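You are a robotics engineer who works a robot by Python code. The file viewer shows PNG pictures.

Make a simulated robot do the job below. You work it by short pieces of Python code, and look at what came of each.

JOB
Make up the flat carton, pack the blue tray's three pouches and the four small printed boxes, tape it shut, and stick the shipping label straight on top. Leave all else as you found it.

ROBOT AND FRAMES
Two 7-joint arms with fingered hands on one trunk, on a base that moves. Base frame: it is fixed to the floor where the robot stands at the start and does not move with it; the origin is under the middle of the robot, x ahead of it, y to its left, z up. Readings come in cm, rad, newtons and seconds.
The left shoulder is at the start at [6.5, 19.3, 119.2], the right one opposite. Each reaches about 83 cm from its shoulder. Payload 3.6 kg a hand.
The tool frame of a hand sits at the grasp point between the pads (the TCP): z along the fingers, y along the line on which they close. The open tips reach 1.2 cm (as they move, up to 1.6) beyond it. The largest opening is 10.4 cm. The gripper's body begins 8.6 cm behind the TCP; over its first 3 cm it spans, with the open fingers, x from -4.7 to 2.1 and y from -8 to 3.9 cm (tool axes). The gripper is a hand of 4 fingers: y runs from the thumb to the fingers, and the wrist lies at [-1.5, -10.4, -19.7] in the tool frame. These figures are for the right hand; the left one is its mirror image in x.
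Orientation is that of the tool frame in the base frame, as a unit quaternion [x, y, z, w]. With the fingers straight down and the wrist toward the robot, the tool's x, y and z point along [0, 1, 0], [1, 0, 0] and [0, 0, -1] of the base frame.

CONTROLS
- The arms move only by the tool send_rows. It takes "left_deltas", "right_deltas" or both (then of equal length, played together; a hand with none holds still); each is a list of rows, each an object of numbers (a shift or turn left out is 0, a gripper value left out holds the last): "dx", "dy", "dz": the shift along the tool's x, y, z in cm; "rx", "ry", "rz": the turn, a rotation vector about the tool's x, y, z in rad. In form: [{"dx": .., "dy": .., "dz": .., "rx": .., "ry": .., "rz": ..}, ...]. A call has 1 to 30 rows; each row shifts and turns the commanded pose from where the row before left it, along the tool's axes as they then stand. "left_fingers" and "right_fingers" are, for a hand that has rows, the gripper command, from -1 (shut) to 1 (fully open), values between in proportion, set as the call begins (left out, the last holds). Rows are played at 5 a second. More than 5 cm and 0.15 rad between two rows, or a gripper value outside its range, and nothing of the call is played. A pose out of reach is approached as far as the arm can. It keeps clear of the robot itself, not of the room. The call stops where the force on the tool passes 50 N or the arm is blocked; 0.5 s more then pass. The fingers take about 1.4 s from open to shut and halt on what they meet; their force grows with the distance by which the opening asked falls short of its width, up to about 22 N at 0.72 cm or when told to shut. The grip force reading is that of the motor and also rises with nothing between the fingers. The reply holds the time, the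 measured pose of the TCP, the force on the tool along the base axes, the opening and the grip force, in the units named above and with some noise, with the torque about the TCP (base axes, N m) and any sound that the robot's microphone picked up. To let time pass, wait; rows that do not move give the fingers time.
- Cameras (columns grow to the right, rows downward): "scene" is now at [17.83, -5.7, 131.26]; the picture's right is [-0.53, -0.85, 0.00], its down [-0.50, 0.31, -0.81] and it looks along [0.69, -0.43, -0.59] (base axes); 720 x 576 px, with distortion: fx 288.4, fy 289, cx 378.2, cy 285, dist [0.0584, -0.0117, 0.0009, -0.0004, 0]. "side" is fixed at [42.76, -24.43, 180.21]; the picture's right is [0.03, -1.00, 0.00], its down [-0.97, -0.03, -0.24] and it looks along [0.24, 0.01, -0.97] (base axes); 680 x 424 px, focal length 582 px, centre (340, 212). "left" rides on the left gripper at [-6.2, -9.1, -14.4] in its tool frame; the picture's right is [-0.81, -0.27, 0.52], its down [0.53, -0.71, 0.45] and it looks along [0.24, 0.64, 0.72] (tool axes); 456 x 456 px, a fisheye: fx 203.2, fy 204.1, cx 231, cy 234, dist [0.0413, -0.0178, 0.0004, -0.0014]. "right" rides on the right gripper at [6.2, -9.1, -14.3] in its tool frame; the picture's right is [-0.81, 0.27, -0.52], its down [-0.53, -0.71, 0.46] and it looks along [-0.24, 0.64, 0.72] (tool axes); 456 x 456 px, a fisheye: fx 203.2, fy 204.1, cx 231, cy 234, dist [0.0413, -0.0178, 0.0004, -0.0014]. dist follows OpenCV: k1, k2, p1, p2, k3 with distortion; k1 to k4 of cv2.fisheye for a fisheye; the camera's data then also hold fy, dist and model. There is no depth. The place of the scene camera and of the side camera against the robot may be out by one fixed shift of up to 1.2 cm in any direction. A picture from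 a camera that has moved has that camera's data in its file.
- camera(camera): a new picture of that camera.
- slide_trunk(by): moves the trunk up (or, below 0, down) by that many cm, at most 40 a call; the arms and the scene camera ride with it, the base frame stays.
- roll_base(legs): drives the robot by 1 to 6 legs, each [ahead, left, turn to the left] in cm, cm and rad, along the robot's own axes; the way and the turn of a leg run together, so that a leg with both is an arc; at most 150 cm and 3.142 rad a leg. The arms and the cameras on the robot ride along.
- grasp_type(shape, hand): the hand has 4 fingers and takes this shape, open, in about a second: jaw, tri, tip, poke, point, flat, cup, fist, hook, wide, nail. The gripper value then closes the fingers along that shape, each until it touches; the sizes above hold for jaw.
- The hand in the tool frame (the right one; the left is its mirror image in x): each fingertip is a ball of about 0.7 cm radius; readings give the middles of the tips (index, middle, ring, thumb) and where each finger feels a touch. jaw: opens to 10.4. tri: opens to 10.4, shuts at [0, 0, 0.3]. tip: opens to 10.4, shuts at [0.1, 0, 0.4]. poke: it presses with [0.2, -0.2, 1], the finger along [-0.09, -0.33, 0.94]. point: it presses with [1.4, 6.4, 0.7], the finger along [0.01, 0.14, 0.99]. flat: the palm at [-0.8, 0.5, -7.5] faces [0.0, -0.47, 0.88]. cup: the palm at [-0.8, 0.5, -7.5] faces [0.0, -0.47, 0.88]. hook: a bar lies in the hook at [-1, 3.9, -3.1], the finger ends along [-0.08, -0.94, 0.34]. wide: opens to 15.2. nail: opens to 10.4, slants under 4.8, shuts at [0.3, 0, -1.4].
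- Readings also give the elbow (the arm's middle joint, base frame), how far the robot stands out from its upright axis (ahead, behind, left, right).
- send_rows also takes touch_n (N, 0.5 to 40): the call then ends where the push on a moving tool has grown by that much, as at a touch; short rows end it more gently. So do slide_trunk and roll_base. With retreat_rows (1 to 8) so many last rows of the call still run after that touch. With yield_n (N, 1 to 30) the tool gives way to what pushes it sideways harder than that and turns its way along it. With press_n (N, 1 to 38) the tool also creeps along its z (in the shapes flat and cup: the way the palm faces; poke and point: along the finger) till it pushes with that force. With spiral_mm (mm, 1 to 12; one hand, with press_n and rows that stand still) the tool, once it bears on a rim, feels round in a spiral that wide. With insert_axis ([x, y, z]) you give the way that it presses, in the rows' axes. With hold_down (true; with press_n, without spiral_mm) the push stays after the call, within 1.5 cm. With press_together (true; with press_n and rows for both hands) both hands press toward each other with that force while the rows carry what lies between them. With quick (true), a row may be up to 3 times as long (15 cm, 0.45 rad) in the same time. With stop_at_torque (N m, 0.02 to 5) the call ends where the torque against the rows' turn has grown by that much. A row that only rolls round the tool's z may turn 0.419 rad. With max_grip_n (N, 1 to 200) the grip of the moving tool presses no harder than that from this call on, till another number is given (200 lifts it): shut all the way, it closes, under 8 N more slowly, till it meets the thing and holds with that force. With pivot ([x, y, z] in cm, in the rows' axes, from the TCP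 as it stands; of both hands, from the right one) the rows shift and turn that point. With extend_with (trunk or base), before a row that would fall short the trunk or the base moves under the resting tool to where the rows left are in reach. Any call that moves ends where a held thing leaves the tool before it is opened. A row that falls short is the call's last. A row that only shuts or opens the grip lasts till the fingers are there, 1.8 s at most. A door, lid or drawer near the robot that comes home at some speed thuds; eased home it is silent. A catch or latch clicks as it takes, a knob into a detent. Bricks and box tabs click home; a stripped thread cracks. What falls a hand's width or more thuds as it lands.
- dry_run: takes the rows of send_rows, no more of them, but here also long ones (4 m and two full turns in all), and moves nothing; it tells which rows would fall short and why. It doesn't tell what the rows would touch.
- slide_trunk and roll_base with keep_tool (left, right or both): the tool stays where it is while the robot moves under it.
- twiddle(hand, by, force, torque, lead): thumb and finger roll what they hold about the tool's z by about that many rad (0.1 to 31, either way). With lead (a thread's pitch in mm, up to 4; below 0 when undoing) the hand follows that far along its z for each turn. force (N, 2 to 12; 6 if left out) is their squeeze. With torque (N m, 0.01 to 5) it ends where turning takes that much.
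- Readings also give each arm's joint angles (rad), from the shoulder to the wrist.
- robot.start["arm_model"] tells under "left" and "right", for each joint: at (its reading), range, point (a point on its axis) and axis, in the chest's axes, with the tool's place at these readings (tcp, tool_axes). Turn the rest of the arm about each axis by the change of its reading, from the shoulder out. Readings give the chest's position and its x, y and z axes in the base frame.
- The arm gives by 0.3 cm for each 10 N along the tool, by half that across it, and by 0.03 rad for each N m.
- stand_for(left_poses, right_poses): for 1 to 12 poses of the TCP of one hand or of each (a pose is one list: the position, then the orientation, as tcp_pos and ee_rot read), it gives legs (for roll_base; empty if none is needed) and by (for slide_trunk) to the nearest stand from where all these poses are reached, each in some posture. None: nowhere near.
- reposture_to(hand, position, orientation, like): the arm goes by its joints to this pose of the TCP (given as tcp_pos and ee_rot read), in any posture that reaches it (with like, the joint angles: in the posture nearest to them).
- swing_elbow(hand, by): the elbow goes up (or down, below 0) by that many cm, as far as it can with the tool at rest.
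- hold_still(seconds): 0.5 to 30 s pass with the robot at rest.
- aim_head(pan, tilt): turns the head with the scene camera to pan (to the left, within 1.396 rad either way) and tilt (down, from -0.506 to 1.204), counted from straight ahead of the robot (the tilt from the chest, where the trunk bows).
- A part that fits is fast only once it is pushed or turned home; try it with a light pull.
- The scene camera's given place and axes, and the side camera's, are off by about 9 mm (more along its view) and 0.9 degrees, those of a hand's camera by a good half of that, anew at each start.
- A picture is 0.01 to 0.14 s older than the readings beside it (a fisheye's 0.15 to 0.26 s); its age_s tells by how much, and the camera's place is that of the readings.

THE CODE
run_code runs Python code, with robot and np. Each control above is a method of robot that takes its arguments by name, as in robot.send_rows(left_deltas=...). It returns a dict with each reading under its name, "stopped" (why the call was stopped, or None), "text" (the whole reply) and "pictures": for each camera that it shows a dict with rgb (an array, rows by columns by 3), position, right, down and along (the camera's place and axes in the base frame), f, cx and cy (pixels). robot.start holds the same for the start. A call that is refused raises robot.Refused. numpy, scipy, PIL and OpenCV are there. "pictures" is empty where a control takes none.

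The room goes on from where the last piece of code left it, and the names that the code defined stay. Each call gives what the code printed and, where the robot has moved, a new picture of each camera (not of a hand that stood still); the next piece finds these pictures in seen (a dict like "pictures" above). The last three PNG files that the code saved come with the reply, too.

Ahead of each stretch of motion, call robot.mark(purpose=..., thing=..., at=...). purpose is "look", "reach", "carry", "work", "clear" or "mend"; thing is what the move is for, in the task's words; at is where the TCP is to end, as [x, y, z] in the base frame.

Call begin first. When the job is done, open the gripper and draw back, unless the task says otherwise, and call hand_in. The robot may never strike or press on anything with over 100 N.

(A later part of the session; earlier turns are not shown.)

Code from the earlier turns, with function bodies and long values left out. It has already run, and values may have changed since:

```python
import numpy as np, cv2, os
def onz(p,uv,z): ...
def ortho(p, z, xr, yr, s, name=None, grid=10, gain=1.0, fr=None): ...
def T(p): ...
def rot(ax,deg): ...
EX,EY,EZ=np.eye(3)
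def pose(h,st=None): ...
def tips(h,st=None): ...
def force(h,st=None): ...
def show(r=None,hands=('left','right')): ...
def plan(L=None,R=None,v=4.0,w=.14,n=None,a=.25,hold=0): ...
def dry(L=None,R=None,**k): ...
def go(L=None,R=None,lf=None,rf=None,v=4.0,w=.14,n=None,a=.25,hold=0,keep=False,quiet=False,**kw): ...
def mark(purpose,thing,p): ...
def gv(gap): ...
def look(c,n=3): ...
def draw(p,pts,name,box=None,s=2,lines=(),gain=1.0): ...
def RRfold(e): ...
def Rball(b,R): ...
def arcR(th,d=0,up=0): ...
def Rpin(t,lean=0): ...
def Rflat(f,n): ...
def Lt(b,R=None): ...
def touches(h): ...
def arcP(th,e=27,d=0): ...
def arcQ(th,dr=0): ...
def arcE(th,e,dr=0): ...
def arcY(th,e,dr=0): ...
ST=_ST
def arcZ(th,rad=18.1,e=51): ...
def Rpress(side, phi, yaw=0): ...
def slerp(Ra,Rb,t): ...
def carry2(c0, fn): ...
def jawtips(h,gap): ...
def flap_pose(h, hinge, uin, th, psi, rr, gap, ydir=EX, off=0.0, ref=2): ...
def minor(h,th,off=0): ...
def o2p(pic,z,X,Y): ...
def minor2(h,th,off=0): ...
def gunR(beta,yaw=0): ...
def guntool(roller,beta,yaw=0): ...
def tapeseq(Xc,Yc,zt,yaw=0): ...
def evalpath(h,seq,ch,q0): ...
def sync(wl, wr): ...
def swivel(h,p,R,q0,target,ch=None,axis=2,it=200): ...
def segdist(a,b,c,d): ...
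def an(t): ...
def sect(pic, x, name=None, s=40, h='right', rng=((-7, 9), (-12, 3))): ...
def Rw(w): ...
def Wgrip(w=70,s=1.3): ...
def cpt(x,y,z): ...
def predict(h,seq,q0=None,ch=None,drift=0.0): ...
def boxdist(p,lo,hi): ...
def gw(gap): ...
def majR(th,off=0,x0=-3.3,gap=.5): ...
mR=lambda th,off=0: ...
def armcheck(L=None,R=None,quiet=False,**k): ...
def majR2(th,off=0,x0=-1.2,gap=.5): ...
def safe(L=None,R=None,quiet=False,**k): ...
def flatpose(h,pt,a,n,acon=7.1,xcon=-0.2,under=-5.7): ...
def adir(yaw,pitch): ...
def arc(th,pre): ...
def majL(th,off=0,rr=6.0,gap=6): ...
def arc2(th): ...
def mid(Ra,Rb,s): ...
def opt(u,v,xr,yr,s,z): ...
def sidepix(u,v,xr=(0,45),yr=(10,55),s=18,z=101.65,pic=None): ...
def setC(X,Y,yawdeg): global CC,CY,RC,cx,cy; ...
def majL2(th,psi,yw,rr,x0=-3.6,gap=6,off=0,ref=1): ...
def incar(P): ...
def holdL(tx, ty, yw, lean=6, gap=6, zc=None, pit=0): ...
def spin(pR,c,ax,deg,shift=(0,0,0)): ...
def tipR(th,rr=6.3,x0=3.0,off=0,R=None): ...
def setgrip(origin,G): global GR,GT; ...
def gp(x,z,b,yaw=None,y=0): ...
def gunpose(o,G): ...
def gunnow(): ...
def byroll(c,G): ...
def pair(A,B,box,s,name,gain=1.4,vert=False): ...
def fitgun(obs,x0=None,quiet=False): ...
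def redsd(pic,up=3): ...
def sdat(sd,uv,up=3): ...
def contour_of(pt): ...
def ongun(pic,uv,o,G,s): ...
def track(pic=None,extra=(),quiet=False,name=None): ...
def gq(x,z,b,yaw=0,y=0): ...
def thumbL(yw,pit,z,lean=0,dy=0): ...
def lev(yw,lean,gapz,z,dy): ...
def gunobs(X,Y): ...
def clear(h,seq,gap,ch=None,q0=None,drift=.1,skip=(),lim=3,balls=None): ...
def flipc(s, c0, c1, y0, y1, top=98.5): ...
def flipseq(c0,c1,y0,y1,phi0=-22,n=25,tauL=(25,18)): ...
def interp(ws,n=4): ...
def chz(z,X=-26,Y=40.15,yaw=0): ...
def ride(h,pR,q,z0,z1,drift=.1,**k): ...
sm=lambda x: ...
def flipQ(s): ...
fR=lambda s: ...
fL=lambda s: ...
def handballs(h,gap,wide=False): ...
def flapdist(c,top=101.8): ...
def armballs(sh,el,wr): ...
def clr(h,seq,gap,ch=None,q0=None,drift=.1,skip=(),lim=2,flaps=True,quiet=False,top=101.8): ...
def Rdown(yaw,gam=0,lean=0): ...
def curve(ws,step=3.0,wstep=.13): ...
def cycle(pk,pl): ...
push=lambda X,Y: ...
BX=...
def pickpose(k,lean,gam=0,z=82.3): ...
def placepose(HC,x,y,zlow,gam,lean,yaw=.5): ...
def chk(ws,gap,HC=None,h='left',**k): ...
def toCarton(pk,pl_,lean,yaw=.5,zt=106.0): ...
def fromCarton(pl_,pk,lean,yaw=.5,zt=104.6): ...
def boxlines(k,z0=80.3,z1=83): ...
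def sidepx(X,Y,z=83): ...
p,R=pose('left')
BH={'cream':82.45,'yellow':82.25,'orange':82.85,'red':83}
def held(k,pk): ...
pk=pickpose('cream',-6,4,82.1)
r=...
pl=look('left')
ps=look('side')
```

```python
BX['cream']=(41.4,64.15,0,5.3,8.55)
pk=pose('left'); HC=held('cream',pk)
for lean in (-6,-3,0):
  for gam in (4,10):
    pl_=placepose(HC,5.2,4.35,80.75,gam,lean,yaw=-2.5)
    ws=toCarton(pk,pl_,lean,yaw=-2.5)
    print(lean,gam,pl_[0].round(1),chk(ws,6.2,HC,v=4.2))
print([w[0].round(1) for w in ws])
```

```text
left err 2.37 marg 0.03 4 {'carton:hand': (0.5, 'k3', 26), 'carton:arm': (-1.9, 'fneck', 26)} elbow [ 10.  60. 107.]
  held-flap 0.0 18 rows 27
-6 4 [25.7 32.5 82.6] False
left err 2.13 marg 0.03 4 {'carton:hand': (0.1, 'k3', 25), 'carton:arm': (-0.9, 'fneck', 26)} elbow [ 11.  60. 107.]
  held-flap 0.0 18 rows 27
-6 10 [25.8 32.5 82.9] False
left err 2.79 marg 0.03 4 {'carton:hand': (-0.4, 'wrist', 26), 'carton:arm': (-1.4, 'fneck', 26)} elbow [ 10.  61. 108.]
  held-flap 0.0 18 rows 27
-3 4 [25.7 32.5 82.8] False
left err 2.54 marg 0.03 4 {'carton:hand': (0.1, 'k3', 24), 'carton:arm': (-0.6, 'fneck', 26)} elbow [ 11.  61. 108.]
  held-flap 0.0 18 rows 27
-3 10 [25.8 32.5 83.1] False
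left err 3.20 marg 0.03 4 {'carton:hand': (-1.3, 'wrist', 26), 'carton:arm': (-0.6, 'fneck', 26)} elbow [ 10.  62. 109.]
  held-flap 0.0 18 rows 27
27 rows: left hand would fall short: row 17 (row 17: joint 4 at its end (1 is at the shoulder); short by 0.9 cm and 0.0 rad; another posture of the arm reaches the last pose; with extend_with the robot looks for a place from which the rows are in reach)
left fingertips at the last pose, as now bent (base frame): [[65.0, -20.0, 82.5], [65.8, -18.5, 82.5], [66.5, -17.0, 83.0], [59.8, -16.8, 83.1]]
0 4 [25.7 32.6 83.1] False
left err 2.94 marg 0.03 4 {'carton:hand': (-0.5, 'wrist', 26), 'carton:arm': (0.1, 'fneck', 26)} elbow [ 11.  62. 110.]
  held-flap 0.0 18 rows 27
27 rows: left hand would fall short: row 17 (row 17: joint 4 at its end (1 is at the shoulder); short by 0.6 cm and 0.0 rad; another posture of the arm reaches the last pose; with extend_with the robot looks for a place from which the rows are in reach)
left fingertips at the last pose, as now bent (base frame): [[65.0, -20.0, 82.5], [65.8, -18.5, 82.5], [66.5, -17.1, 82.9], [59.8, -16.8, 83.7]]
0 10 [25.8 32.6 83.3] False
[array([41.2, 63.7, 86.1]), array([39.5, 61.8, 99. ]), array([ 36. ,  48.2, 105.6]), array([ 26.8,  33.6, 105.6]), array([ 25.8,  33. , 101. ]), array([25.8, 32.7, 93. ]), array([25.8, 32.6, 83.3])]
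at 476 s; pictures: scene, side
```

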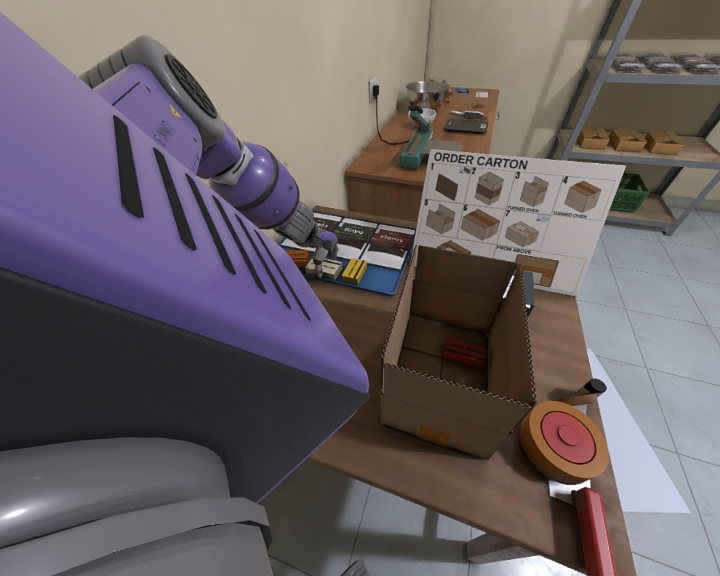

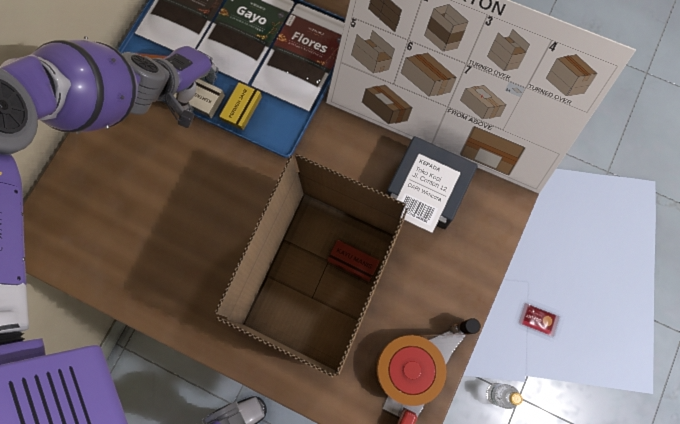

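```python
def inpath(pl_,lean,yaw,gh,zt,dx=1.0):
    # waypoints from above the opening down to the placing pose
    b=pl_[0]; q=incar(b); yi=q[1]*.7; f=lambda x,y,z:cpt(x,y,z)
    return [(f(q[0]+dx,yi+(2.2 if q[1]<0 else 0),zt),Rdown(yaw,gh,lean*.6)),(f(q[0]+dx*.3,yi,100.5),Rdown(yaw,gh,lean*.8)),(f(q[0],q[1]*.8,92),mid(Rdown(yaw,gh,lean*.8),pl_[1],.8)),(f(q[0],q[1]*.97,b[2]+3.6),pl_[1]),pl_]
def toCarton(pk,pl_,lean,yaw=.5,zt=105.4,gh=4,dx=1.0):
    a=pk[0]; w=inpath(pl_,lean,yaw,gh,zt,dx); b=w[0][0]
    return [(a+[-.1,0,4],pk[1]),(np.r_[a[0]-1.5,max(46.5,a[1]-.3*(a[1]-44)),98],mid(pk[1],w[0][1],.55)),(np.r_[a[0]*.62+b[0]*.38,43,zt-.2],w[0][1])]+w
for lean in (-8,-5):
  for gam,gh in ((8,2),(8,8),(14,8)):
    pl_=placepose(HC,5.0,4.35,80.75,gam,lean,yaw=-2.5)
    ws=toCarton(pk,pl_,lean,yaw=-2.5,gh=gh)
    print(lean,gam,gh,pl_[0].round(1),chk(ws,6.0,HC,v=4.2))
```

```text
left err 0.01 marg 0.04 2 {'carton:hand': (0.5, 'k3', 22)} elbow [ 21.  47. 128.]
  held-flap 0.14 26 rows 27
-8 8 2 [25.6 32.5 82.9] False
left err 32.84 marg 0.03 2 {'carton:hand': (0.4, 'k3', 19)} elbow [ 22.  46. 128.]
  held-flap 0.14 26 rows 27
-8 8 8 [25.6 32.5 82.9] False
left err 32.77 marg 0.03 2 {'carton:hand': (0.2, 'k3', 26)} elbow [ 21.  46. 129.]
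  held-flap 0.17 26 rows 27
-8 14 8 [25.7 32.5 83.2] True
left err 0.01 marg 0.06 2 {'carton:hand': (0.5, 'k3', 22)} elbow [ 21.  48. 128.]
  held-flap 0.15 26 rows 27
-5 8 2 [25.6 32.5 82.8] True
left err 24.67 marg 0.03 2 {'carton:hand': (0.4, 'k3', 19)} elbow [ 21.  48. 128.]
  held-flap 0.15 26 rows 27
-5 8 8 [25.6 32.5 82.8] True
left err 24.70 marg 0.03 2 {'carton:hand': (0.2, 'k3', 26)} elbow [ 21.  48. 129.]
  held-flap 0.19 26 rows 27
-5 14 8 [25.7 32.5 83. ] True
at 476 s; pictures: scene, side
```

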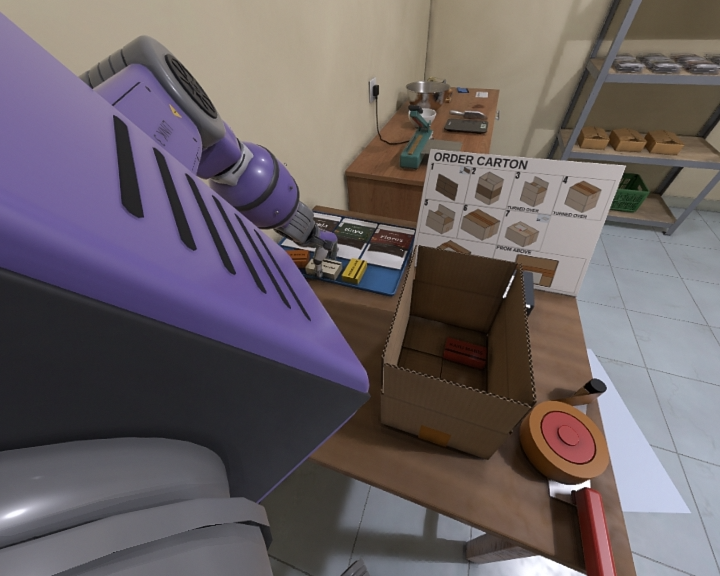

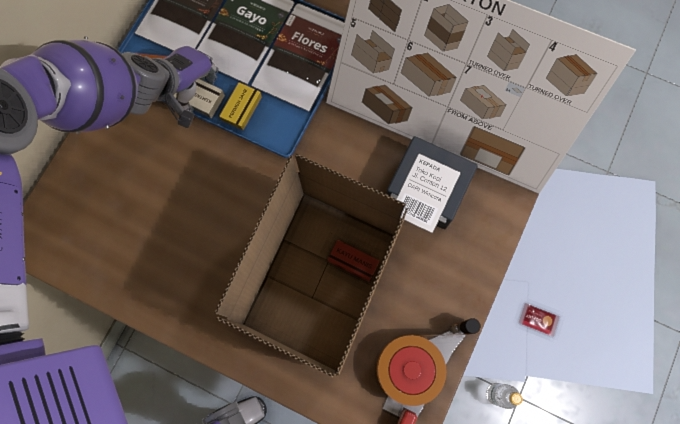

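```python
pl_=placepose(HC,5.0,4.3,80.75,8,-5,yaw=-2.5)
ws=toCarton(pk,pl_,-5,yaw=-2.5,gh=0)
ok=chk(ws[:-1],5.6,HC,v=4.2); print(ok)
if ok:
    mark('carry','cream box',pl_[0])
    r=go(L=ws[:5],v=4.2,quiet=True); print(r['stopped'],T(np.array(ST['left_elbow'])).round(1),np.round(ST['left_joint angles'],2),ST['left_finger_gap'])
    if not r['stopped'] and chk(ws[5:-1],5.6,HC,v=3.4):
        r=go(L=ws[5:-1],v=3.4,quiet=True); print(r['stopped'])
    show(hands=('left',))
    pin=look('left')
    draw(pin,[cpt(a*12.4,b*8.95,80.6) for a in(-1,1) for b in(-1,1)]+list(pose('left')[0]+HC@pose('left')[1].T),'l2.png',box=(100,130,400,456),s=3,gain=1.8)
```

```text
left err 0.01 marg 0.15 2 {'carton:hand': (0.6, 'k3', 24)} elbow [ 21.  50. 131.]
  held-flap 0.32 25 rows 26
True
None [ 16.6  52.8 140.6] [-0.33  2.3   0.2   2.34  0.9  -1.08  2.14] 4.56
left err 0.00 marg 0.19 4 {'carton:hand': (0.6, 'k3', 4)} elbow [ 21.  50. 130.]
  held-flap 0.32 5 rows 6
None
left p [25.6  32.44 86.38] z [-0.13  0.1  -0.99] y [ 0.99 -0.03 -0.14] F [-0.78 -0.47 -1.1 ] M [-0.   -0.01  0.03] gap 4.5 grip 10.1
    q [-0.83  2.33  0.29  2.1   0.71 -0.95  2.28] elbow [ 21.37  48.08 131.87]
at 482 s; pictures: scene, left, side, l2.png
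```

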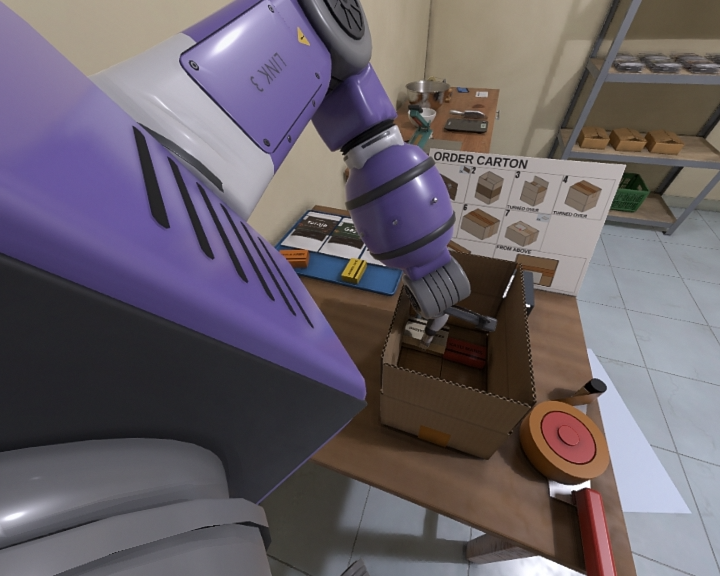

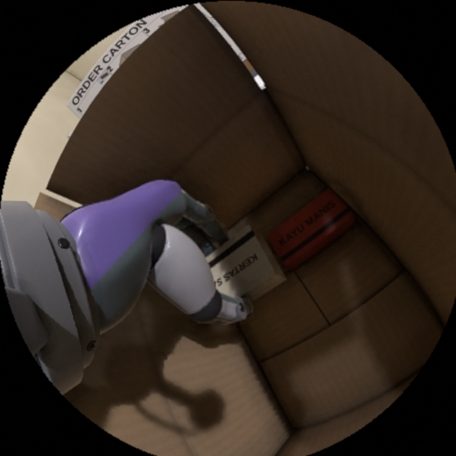

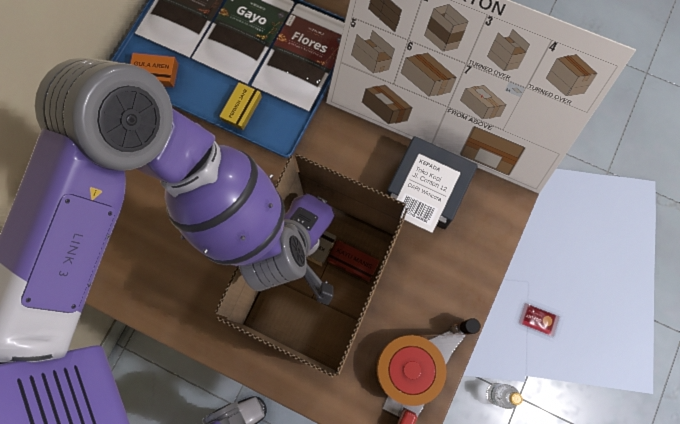

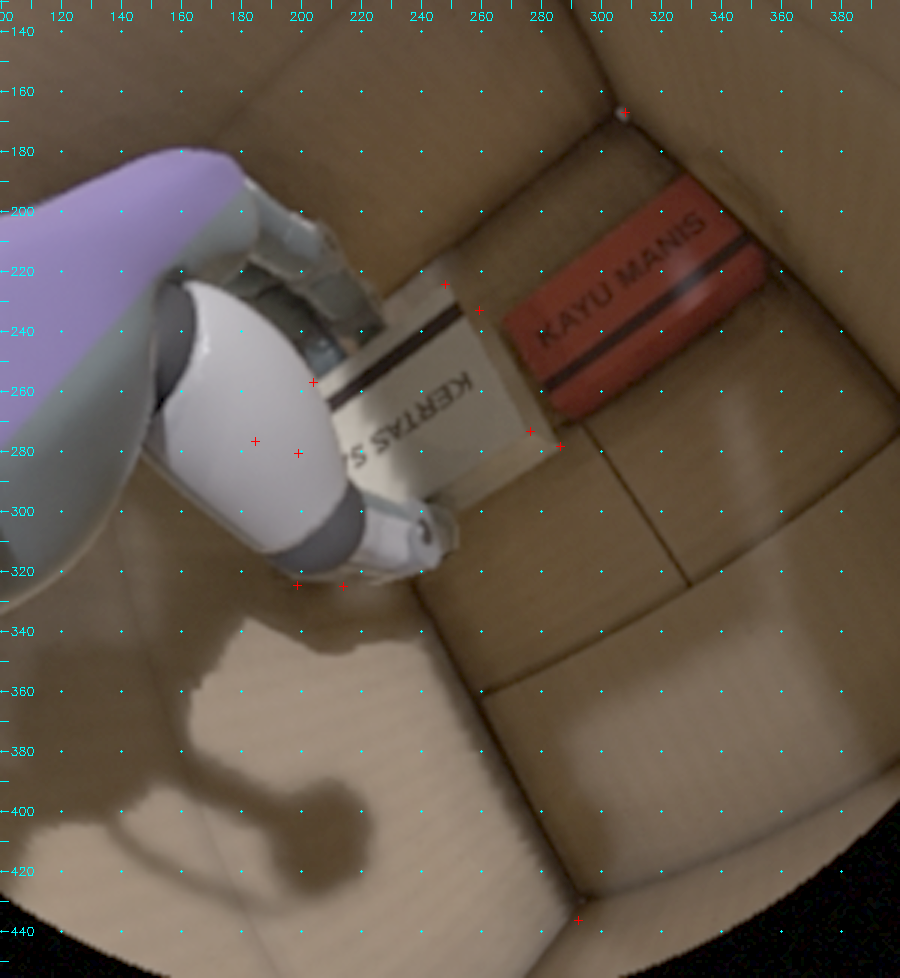

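```python
r=go(L=[pl_],v=1.6,quiet=True,touch_n=3); print(r['stopped'],force('left'),pose('left')[0])
mark('clear','cream box',cpt(5,3,101))
r=go(L=[pose('left')],lf=gv(6.3),n=2,quiet=True); print(r['stopped'],ST['left_finger_gap'])
pl1=pl_
BX['orange']=(42.25,74.0,20,4.4,8.2)
def pickpose(k,lean,gam=0,z=82.3,off=-.35):
    X,Y,yw,w,l=BX[k]; R=Rdown(yw,gam,lean); return np.array([X,Y,z])+rot(EZ,yw)@EY*off,R
def fromCarton(pl_,pk,lean,yaw=.5,zt=104.4,gh=0,dx=1.0):
    a=pk[0]; w=inpath(pl_,lean,yaw,gh,zt,dx)[::-1][1:]; b=w[-1][0]
    return w+[(np.r_[a[0]*.55+b[0]*.45,max(43.5,a[1]*.4+b[1]*.6),zt],mid(w[-1][1],pk[1],.2)),(np.r_[a[0]-1.5,max(46.5,a[1]-.2*(a[1]-44)),96],mid(pk[1],w[-1][1],.3)),(a+[-.1,0,4.5],pk[1])]
for lean in (-4,0,4,8):
    pk2=pickpose('orange',lean,8,82.15,1.4)
    w2=fromCarton(pl1,pk2,-5,-2.5)
    print(lean,chk(w2+[pk2],6.3,None,v=4.4))
```

```text
None [ 0.05  0.13 -0.5 ] [25.5  32.35 82.99]
None 6.41
left err 0.01 marg 0.15 4 {'wall': (2.1, 'k3', 25), 'carton:hand': (0.4, 'k3', 1)} elbow [ 12.  66. 120.]
-4 False
left err 0.01 marg 0.15 4 {'wall': (1.9, 'm3', 28), 'carton:hand': (0.4, 'k3', 1)} elbow [ 12.  66. 120.]
0 False
left err 0.01 marg 0.15 4 {'wall': (1.4, 'm3', 25), 'carton:hand': (0.4, 'k3', 1)} elbow [ 12.  66. 120.]
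4 False
left err 0.22 marg 0.03 5 {'wall': (0.9, 'm3', 25), 'carton:hand': (0.4, 'k3', 1)} elbow [ 12.  66. 119.]
8 False
at 485 s; pictures: scene, left, side
```

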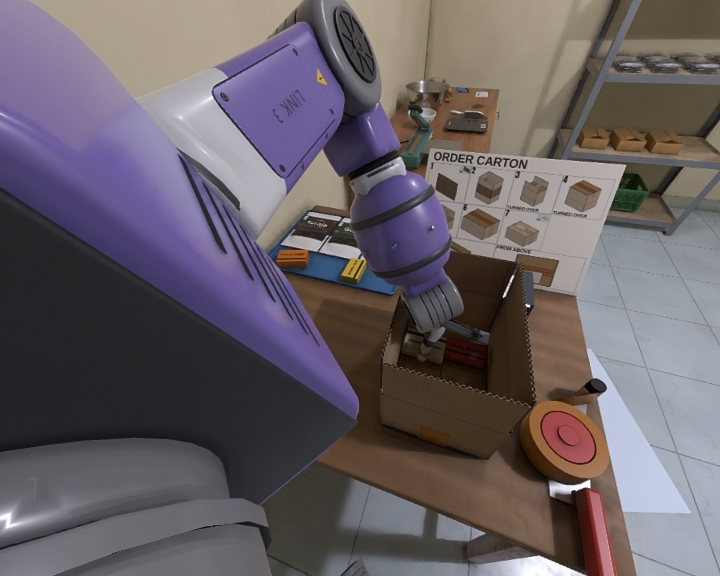

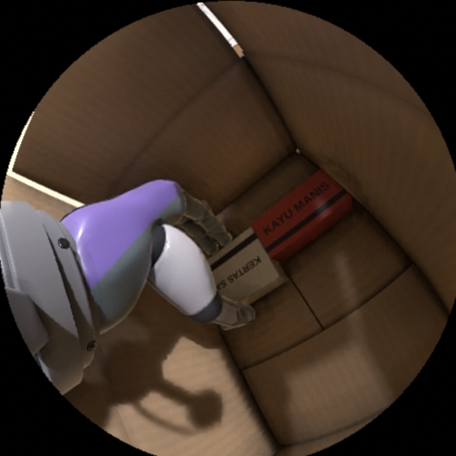

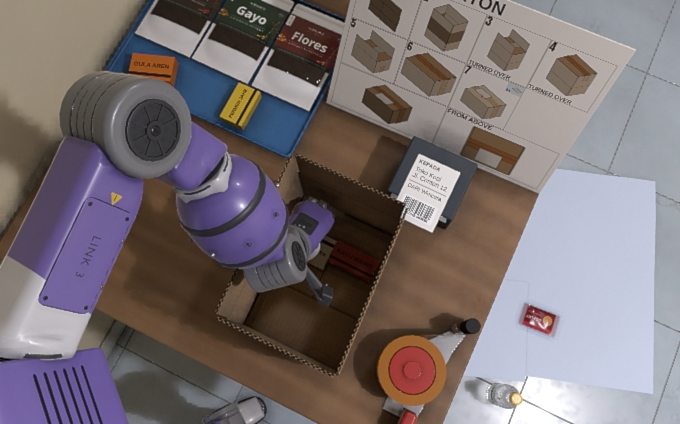

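```python
def chk(ws,gap,HC=None,h='left',wl=1.5,skip=('tray','table'),hdmin=.12,**k):
    rows,seq=plan(**{'L' if h=='left' else 'R':ws},**k); s=seq[h]
    pr_,best,err,mar=clr(h,s,gap,skip=skip,lim=2,drift=0); pr2,b2=clr(h,s,gap,skip=skip,drift=.3,quiet=True)[:2]
    ew=min(82.9-c[1]-rad for P in(pr_,pr2) for x in P for nm,c,rad in armballs(*x[1:4]))
    hd=9
    if HC is not None:
        E=np.array([HC[i]*t+HC[j]*(1-t) for i in range(len(HC)) for j in range(i+1) for t in(0,.25,.5,.75)])
        ds=[min(flapdist(p+R@e) for e in E) for p,R in s]; hd=min(ds); print('  held-flap',round(hd,2),int(np.argmin(ds)),end=' ')
    print('  rows',len(s),'arm-wall',round(ew,1))
    ok=dry(**{'L' if h=='left' else 'R':ws},quiet=True,**k) and best['wall'][0]>wl and ew>3 and best['carton:hand'][0]>0 and best['carton:arm'][0]>.3 and hd>hdmin
    return ok
pk2=pickpose('orange',0,8,82.15,1.2)
w2=fromCarton(pl1,pk2,-5,-2.5)
if chk(w2,6.3,None,v=4.4):
    r=go(L=w2[:3],v=4.2,quiet=True); print(r['stopped'])
    if not r['stopped'] and chk(w2[3:],6.4,None,v=4.4):
        mark('reach','orange box',pk2[0])
        r=go(L=w2[3:],v=4.4,quiet=True); print(r['stopped'])
show(hands=('left',))
pl=look('left'); draw(pl,list(tips('left')),'l.png',box=(150,180,370,370),s=5,lines=boxlines('orange',z1=82.85),gain=1.3)
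```

```text
left err 0.01 marg 0.15 4 {'wall': (2.1, 'm3', 26), 'carton:hand': (0.4, 'k3', 1)} elbow [ 11.  68. 124.]
  rows 27 arm-wall 5.1
None
left err 0.01 marg 0.15 4 {'wall': (2.1, 'm3', 20), 'carton:hand': (1.5, 'idx', 4)} elbow [ 11.  67. 124.]
  rows 21 arm-wall 5.1
None
left p [41.9  75.03 86.71] z [-0.13 -0.05 -0.99] y [ 0.93  0.34 -0.14] F [ 0.22 -0.01 -0.5 ] M [ 0.02 -0.    0.02] gap 6.41 grip 0.1
    q [ 0.54  1.59 -1.1   0.95  2.01 -0.41  0.33] elbow [ 11.31  67.31 124.38]
at 491 s; pictures: scene, left, side, l.png
```

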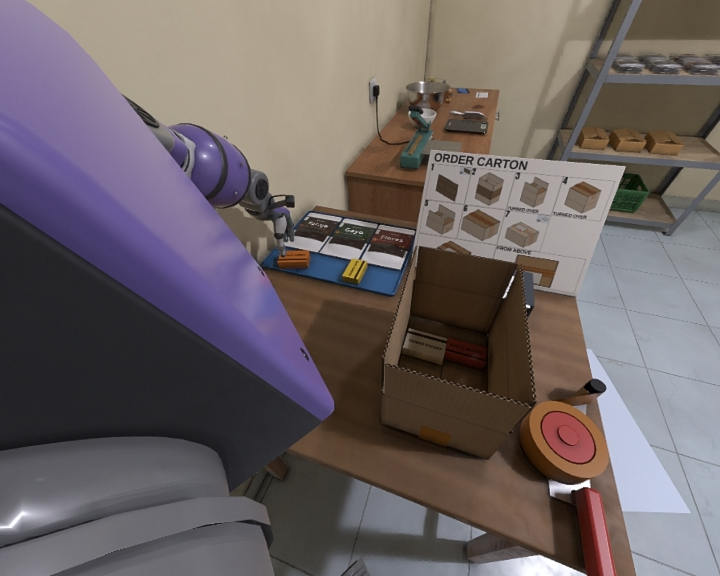

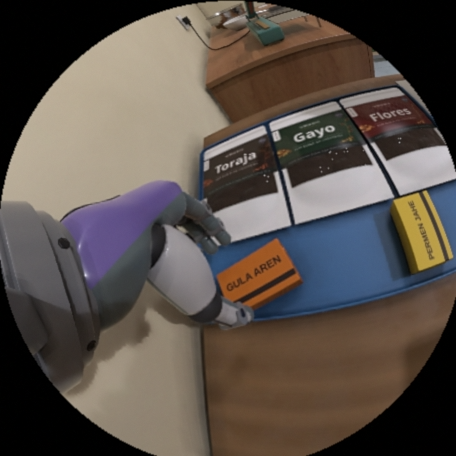

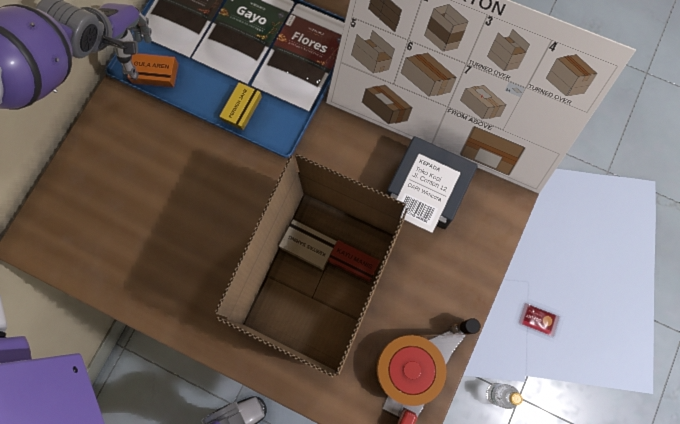

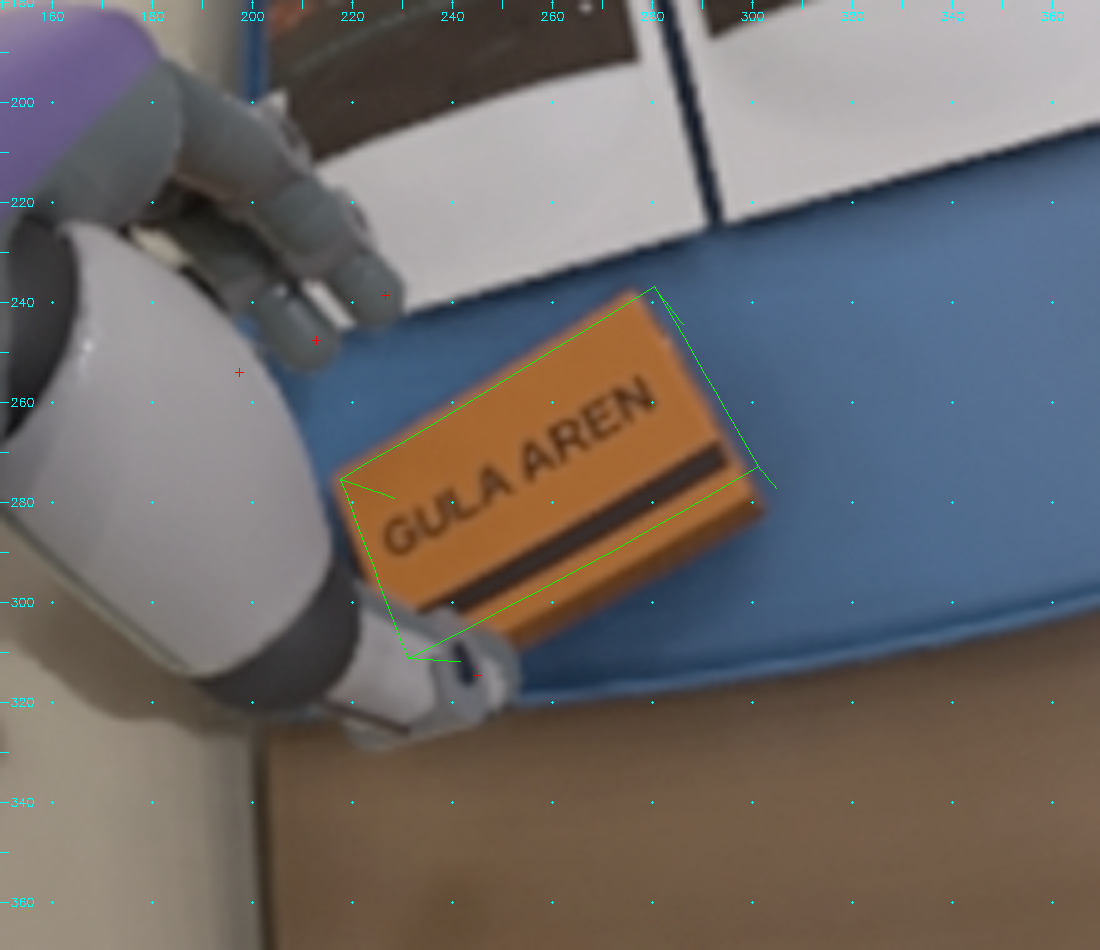

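```python
P=np.array([onz(pl,uv,82.9) for uv in[(277,238),(298,276),(216,274)]]); print(P.round(2))
c=(P[1]+P[2])/2; wv=P[0]-P[1]; lv=P[2]-P[0]; print(c,np.linalg.norm(wv),np.linalg.norm(lv),np.degrees(np.arctan2(-lv[0],lv[1])))
BX['orange']=(c[0],c[1],float(np.degrees(np.arctan2(-lv[0],lv[1]))),np.linalg.norm(wv),np.linalg.norm(lv))
pk=pickpose('orange',0,8,82.25,1.1); print(pk[0])
if chk([pk],6.8,None,v=2.2) and np.linalg.norm(pk[0]-pk2[0])<.8:
    r=go(L=[pk],lf=gv(6.9),v=2.0,quiet=True,touch_n=3); print(r['stopped']); print(tips('left').round(2))
    if not r['stopped']:
        r=go(L=[pk],lf=-1,n=3,max_grip_n=10,quiet=True); show(hands=('left',)); print(tips('left').round(2),ST.get('left_touch'))
        pl=look('left'); draw(pl,list(tips('left')),'l.png',box=(150,180,370,370),s=5,lines=boxlines('orange',z1=82.9),gain=1.3)
```

```text
[[45.65 71.25 82.9 ]
 [41.32 69.72 82.9 ]
 [43.08 78.78 82.9 ]]
[42.2  74.25 82.9 ] 4.591809531278483 7.955862654540648 18.894858118682862
[41.84 75.29 82.25]
left err 0.01 marg 0.75 4 {'wall': (2.0, 'm3', 2)} elbow [ 12.  66. 120.]
  rows 3 arm-wall 5.2
None
[[45.79 76.2  81.18]
 [45.1  77.69 81.24]
 [44.78 79.35 81.56]
 [37.76 73.98 82.48]]
left p [41.94 75.26 82.26] z [-0.13 -0.04 -0.99] y [ 0.94  0.31 -0.13] F [ 0.28  0.35 -0.5 ] M [-0.03 -0.01  0.01] gap 4.79 grip 0.0
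    q [ 0.53  1.45 -1.07  0.79  2.05 -0.39  0.19] elbow [ 11.74  66.26 119.67]
[[44.93 75.61 81.46]
 [44.24 77.13 81.51]
 [43.73 78.59 81.85]
 [38.68 74.17 82.4 ]] [None, [1.11, 2.26, 0.55], None, [-0.06, -2.8, 0.13]]
at 495 s; pictures: scene, left, side, l.png
```

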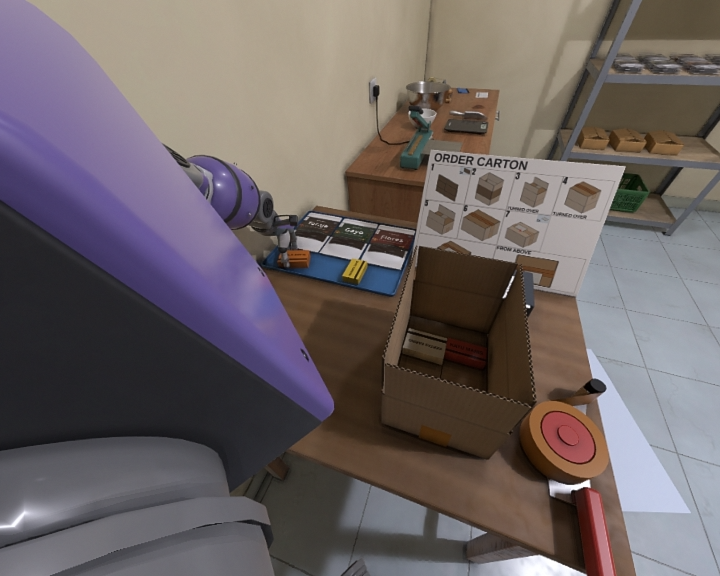

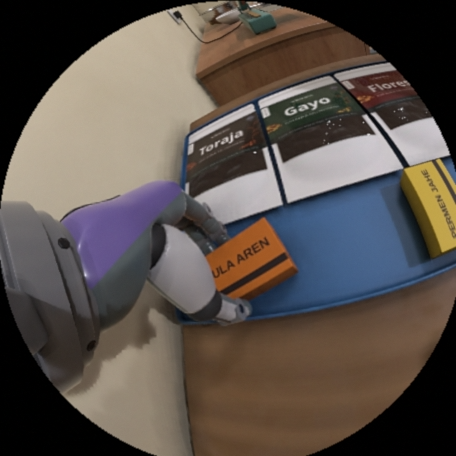

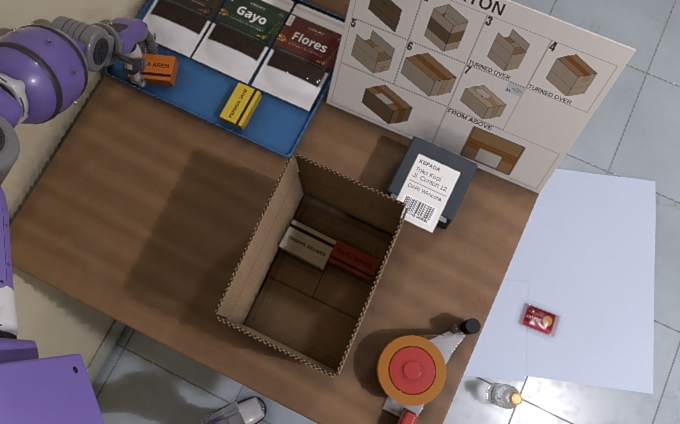

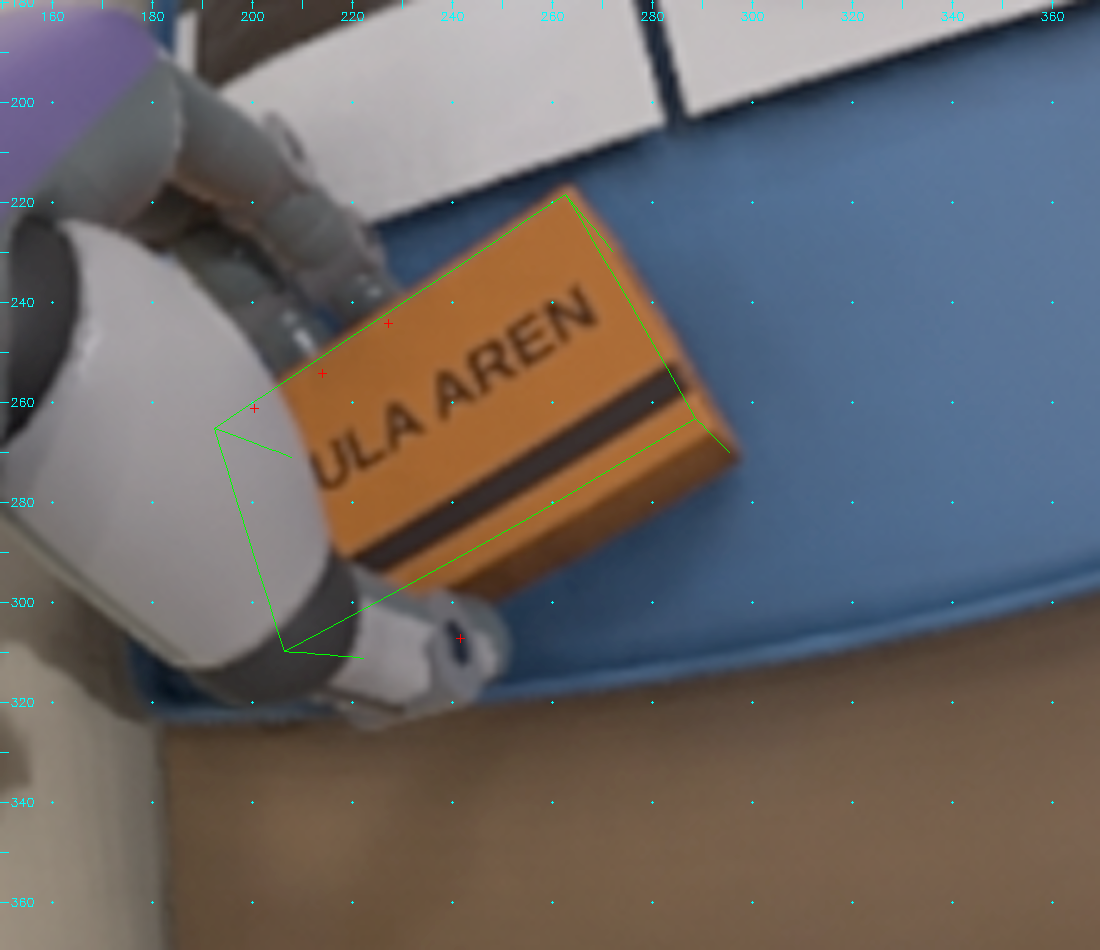

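```python
r=robot.camera(camera='left'); print({k:v for k,v in r.items() if k.startswith('left') and k in('left_finger_gap','left_grasp_force','left_touch')}, list(r.keys())[:8])
pk=pose('left'); BH['orange']=83.0; HC=held('orange',pk)
for x,gam,lean,yaw in ((-4.2,15,12,.5),(-4.2,15,10,-3),(-4.8,17,10,-3),(-4.2,13,12,.5)):
    pl_=placepose(HC,x,-4.2,80.7,gam,lean,yaw=yaw)
    ws=toCarton(pk,pl_,lean,yaw=yaw,gh=0,dx=5)
    print(x,gam,lean,pl_[0].round(1),chk(ws,6.0,HC,v=4.4))
```

```text
{} ['stopped', 'text', 'taken', 'pictures']
left err 49.92 marg 0.03 2 {'wall': (2.1, 'm3', 2), 'carton:hand': (0.0, 'wrist', 27)} elbow [ 21.  42. 131.]
  held-flap 0.37 27   rows 28 arm-wall 4.9
28 rows: left hand would fall short: row 20, 21 (row 20: joint 4 at its end (1 is at the shoulder); short by 2.2 cm and 0.017 rad; another posture of the arm reaches the last pose; with extend_with the robot looks for a place from which the rows are in reach)
left fingertips at the last pose, as now bent (base frame): [[53.7, -23.1, 82.9], [54.3, -21.6, 82.6], [55.0, -20.0, 82.6], [48.5, -19.7, 84.5]]
-4.2 15 12 [16.7 25.1 83.5] False
left err 42.74 marg 0.03 2 {'wall': (2.1, 'm3', 2), 'carton:hand': (0.4, 'wrist', 27)} elbow [ 21.  42. 132.]
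  held-flap 0.29 27   rows 28 arm-wall 4.9
28 rows: left hand would fall short: row 20, 21 (row 20: joint 4 at its end (1 is at the shoulder); short by 2.2 cm and 0.017 rad; another posture of the arm reaches the last pose; with extend_with the robot looks for a place from which the rows are in reach)
left fingertips at the last pose, as now bent (base frame): [[53.7, -23.3, 82.8], [54.4, -21.8, 82.5], [55.1, -20.3, 82.6], [48.7, -19.6, 84.4]]
-4.2 15 10 [16.8 25.1 83.4] False
left err 48.86 marg 0.03 2 {'wall': (2.1, 'm3', 2), 'carton:hand': (0.7, 'wrist', 27)} elbow [ 21.  42. 132.]
  held-flap 0.28 27   rows 28 arm-wall 4.9
28 rows: left hand would fall short: row 20, 21 (row 20: joint 4 at its end (1 is at the shoulder); short by 3.2 cm and 0.017 rad; another posture of the arm reaches the last pose; with extend_with the robot looks for a place from which the rows are in reach)
left fingertips at the last pose, as now bent (base frame): [[53.1, -23.1, 82.8], [53.8, -21.5, 82.5], [54.5, -20.1, 82.6], [48.1, -19.4, 84.6]]
-4.8 17 10 [16.2 25.1 83.5] False
left err 51.86 marg 0.03 2 {'wall': (2.1, 'm3', 2), 'carton:hand': (-0.7, 'wrist', 27)} elbow [ 21.  42. 131.]
  held-flap 0.39 27   rows 28 arm-wall 4.9
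28 rows: left hand would fall short: row 20, 21 (row 20: joint 4 at its end (1 is at the shoulder); short by 2.7 cm and 0.017 rad; another posture of the arm reaches the last pose; with extend_with the robot looks for a place from which the rows are in reach)
left fingertips at the last pose, as now bent (base frame): [[53.8, -23.1, 82.9], [54.4, -21.6, 82.6], [55.0, -20.1, 82.6], [48.5, -19.8, 84.3]]
-4.2 13 12 [16.7 25.1 83.4] False
at 495 s; pictures: scene, side
```

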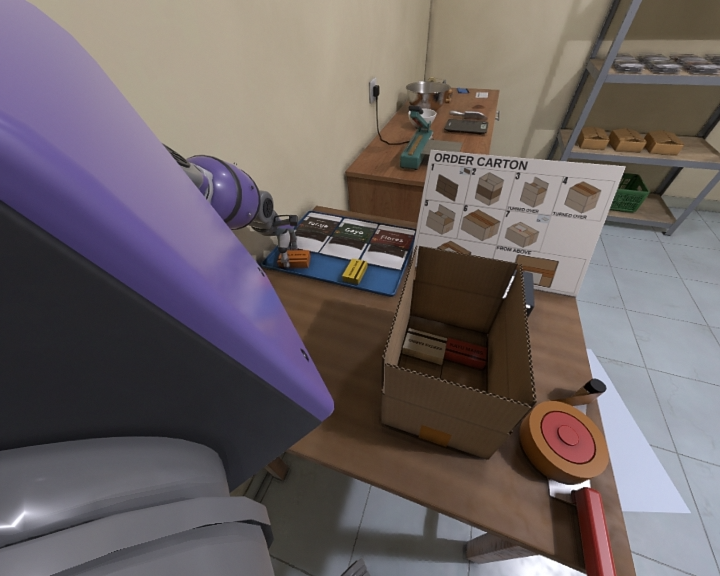

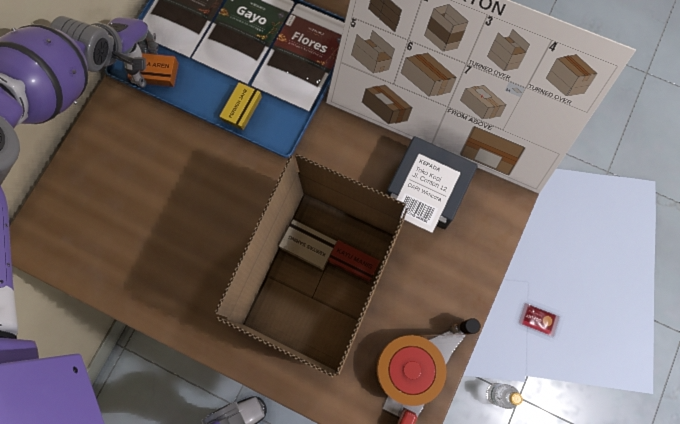

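```python
r=go(L=[pk],lf=-1,n=1,max_grip_n=10,quiet=True); print(ST['left_finger_gap'],ST['left_grasp_force'],ST['left_touch'])
def inpath(pl_,lean,yaw,gh,zt,dx=1.0):
    b=pl_[0]; q=incar(b); yi=q[1]*.7; f=cpt; x0=6.0
    return [(f(x0,yi+(2.2 if q[1]<0 else 0),zt),Rdown(yaw,gh,lean*.6)),(f(min(5.3,x0*.8+q[0]*.2),yi,100.5),Rdown(yaw,gh+(2 if q[0]<0 else 0),lean*.8)),(f(min(5.3,x0*.3+q[0]*.7),q[1]*.8,92),mid(Rdown(yaw,gh,lean*.8),pl_[1],.75)),(f(q[0]+(.5 if q[0]<0 else 0),q[1]*.97,b[2]+3.4),pl_[1]),pl_]
for x,gam,lean,yaw in ((-4.2,16,12,.5),(-4.2,16,11,-2),(-4.8,18,11,-2)):
    pl_=placepose(HC,x,-4.2,80.7,gam,lean,yaw=yaw)
    ws=toCarton(pk,pl_,lean,yaw=yaw,gh=0)
    print(x,gam,lean,pl_[0].round(1),chk(ws,6.0,HC,v=4.4))
```

```text
4.41 9.9 [[-0.62, 2.25, 0.47], [1.08, 2.15, 0.48], [2.74, 1.94, 0.1], [-0.08, -2.81, 0.24]]
left err 22.69 marg 0.03 2 {'wall': (2.1, 'm3', 2), 'carton:hand': (0.4, 'wrist', 26)} elbow [ 21.  42. 132.]
  held-flap 0.36 26   rows 27 arm-wall 4.9
-4.2 16 12 [16.7 25.1 83.5] True
left err 21.80 marg 0.03 2 {'wall': (2.1, 'm3', 2), 'carton:hand': (0.7, 'wrist', 26)} elbow [ 21.  42. 132.]
  held-flap 0.3 26   rows 27 arm-wall 4.9
-4.2 16 11 [16.8 25.1 83.5] True
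left err 21.84 marg 0.03 2 {'wall': (2.1, 'm3', 2), 'carton:hand': (0.9, 'cam', 26)} elbow [ 21.  42. 132.]
  held-flap 0.29 26   rows 27 arm-wall 4.9
-4.8 18 11 [16.2 25.1 83.6] True
at 495 s; pictures: scene, left, side
```

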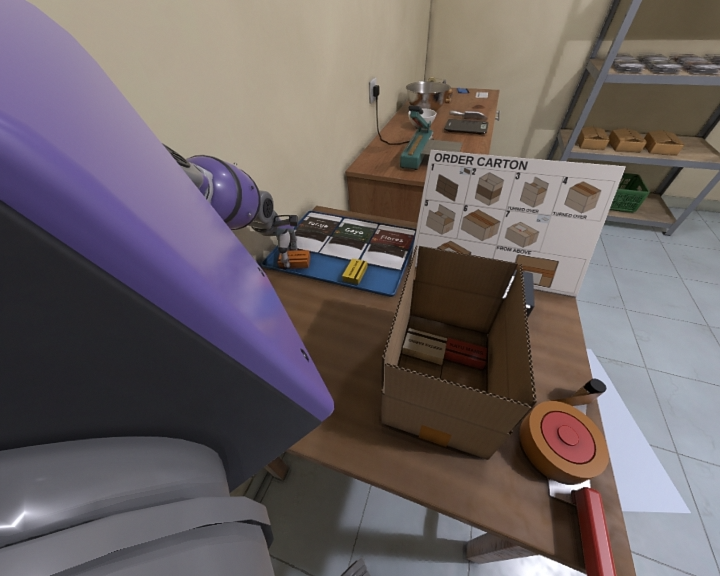

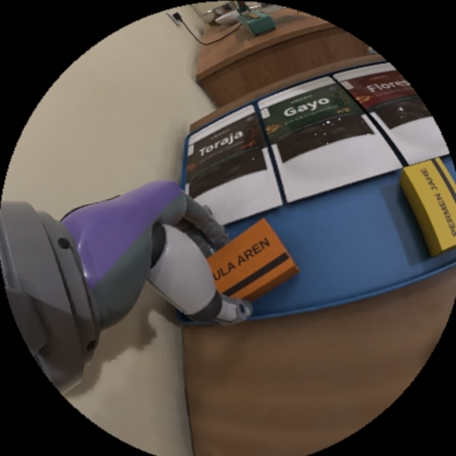

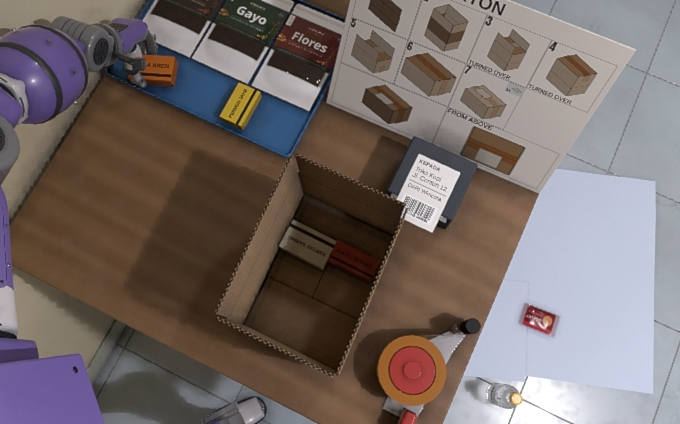

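```python
pl_=placepose(HC,-4.4,-4.2,80.7,17,11,yaw=-1.5)
ws=toCarton(pk,pl_,11,yaw=-1.5,gh=-2)
if chk(ws,5.0,HC,v=4.4):
    mark('carry','orange box',pl_[0])
    r=go(L=ws[:5],v=4.4,quiet=True); print(r['stopped'],T(np.array(ST['left_elbow'])).round(1),np.round(ST['left_joint angles'],2),ST['left_finger_gap'])
    if not r['stopped'] and chk(ws[5:-1],5.0,HC,v=3.4):
        r=go(L=ws[5:-1],v=3.4,quiet=True); print(r['stopped'])
    show(hands=('left',))
    pin=look('left')
    draw(pin,[cpt(a*12.4,b*8.95,80.6) for a in(-1,1) for b in(-1,1)]+list(pose('left')[0]+HC@pose('left')[1].T),'l2.png',box=(100,130,400,456),s=3,gain=1.8)
```

```text
left err 22.01 marg 0.03 2 {'wall': (2.1, 'm3', 2), 'carton:hand': (0.9, 'wrist', 26)} elbow [ 21.  42. 132.]
  held-flap 0.31 26   rows 27 arm-wall 4.9
None [ 16.3  60.1 117.5] [ 1.08  1.22 -0.87  2.37  0.67 -1.62  1.7 ] 4.28
left err 0.00 marg 0.15 4 {'carton:hand': (1.8, 'cam', 5)} elbow [ 14.  60. 112.]
  held-flap 0.4 5   rows 6 arm-wall 16.8
None
left p [17.17 25.3  86.64] z [-0.3  -0.17 -0.94] y [ 0.95 -0.08 -0.29] F [ 0.8  -0.29 -1.7 ] M [ 0.01 -0.    0.01] gap 4.29 grip 10.3
    q [ 0.82  1.11 -1.02  2.23  0.59 -1.34  1.76] elbow [ 14.2   59.46 112.38]
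at 503 s; pictures: scene, left, side, l2.png
```

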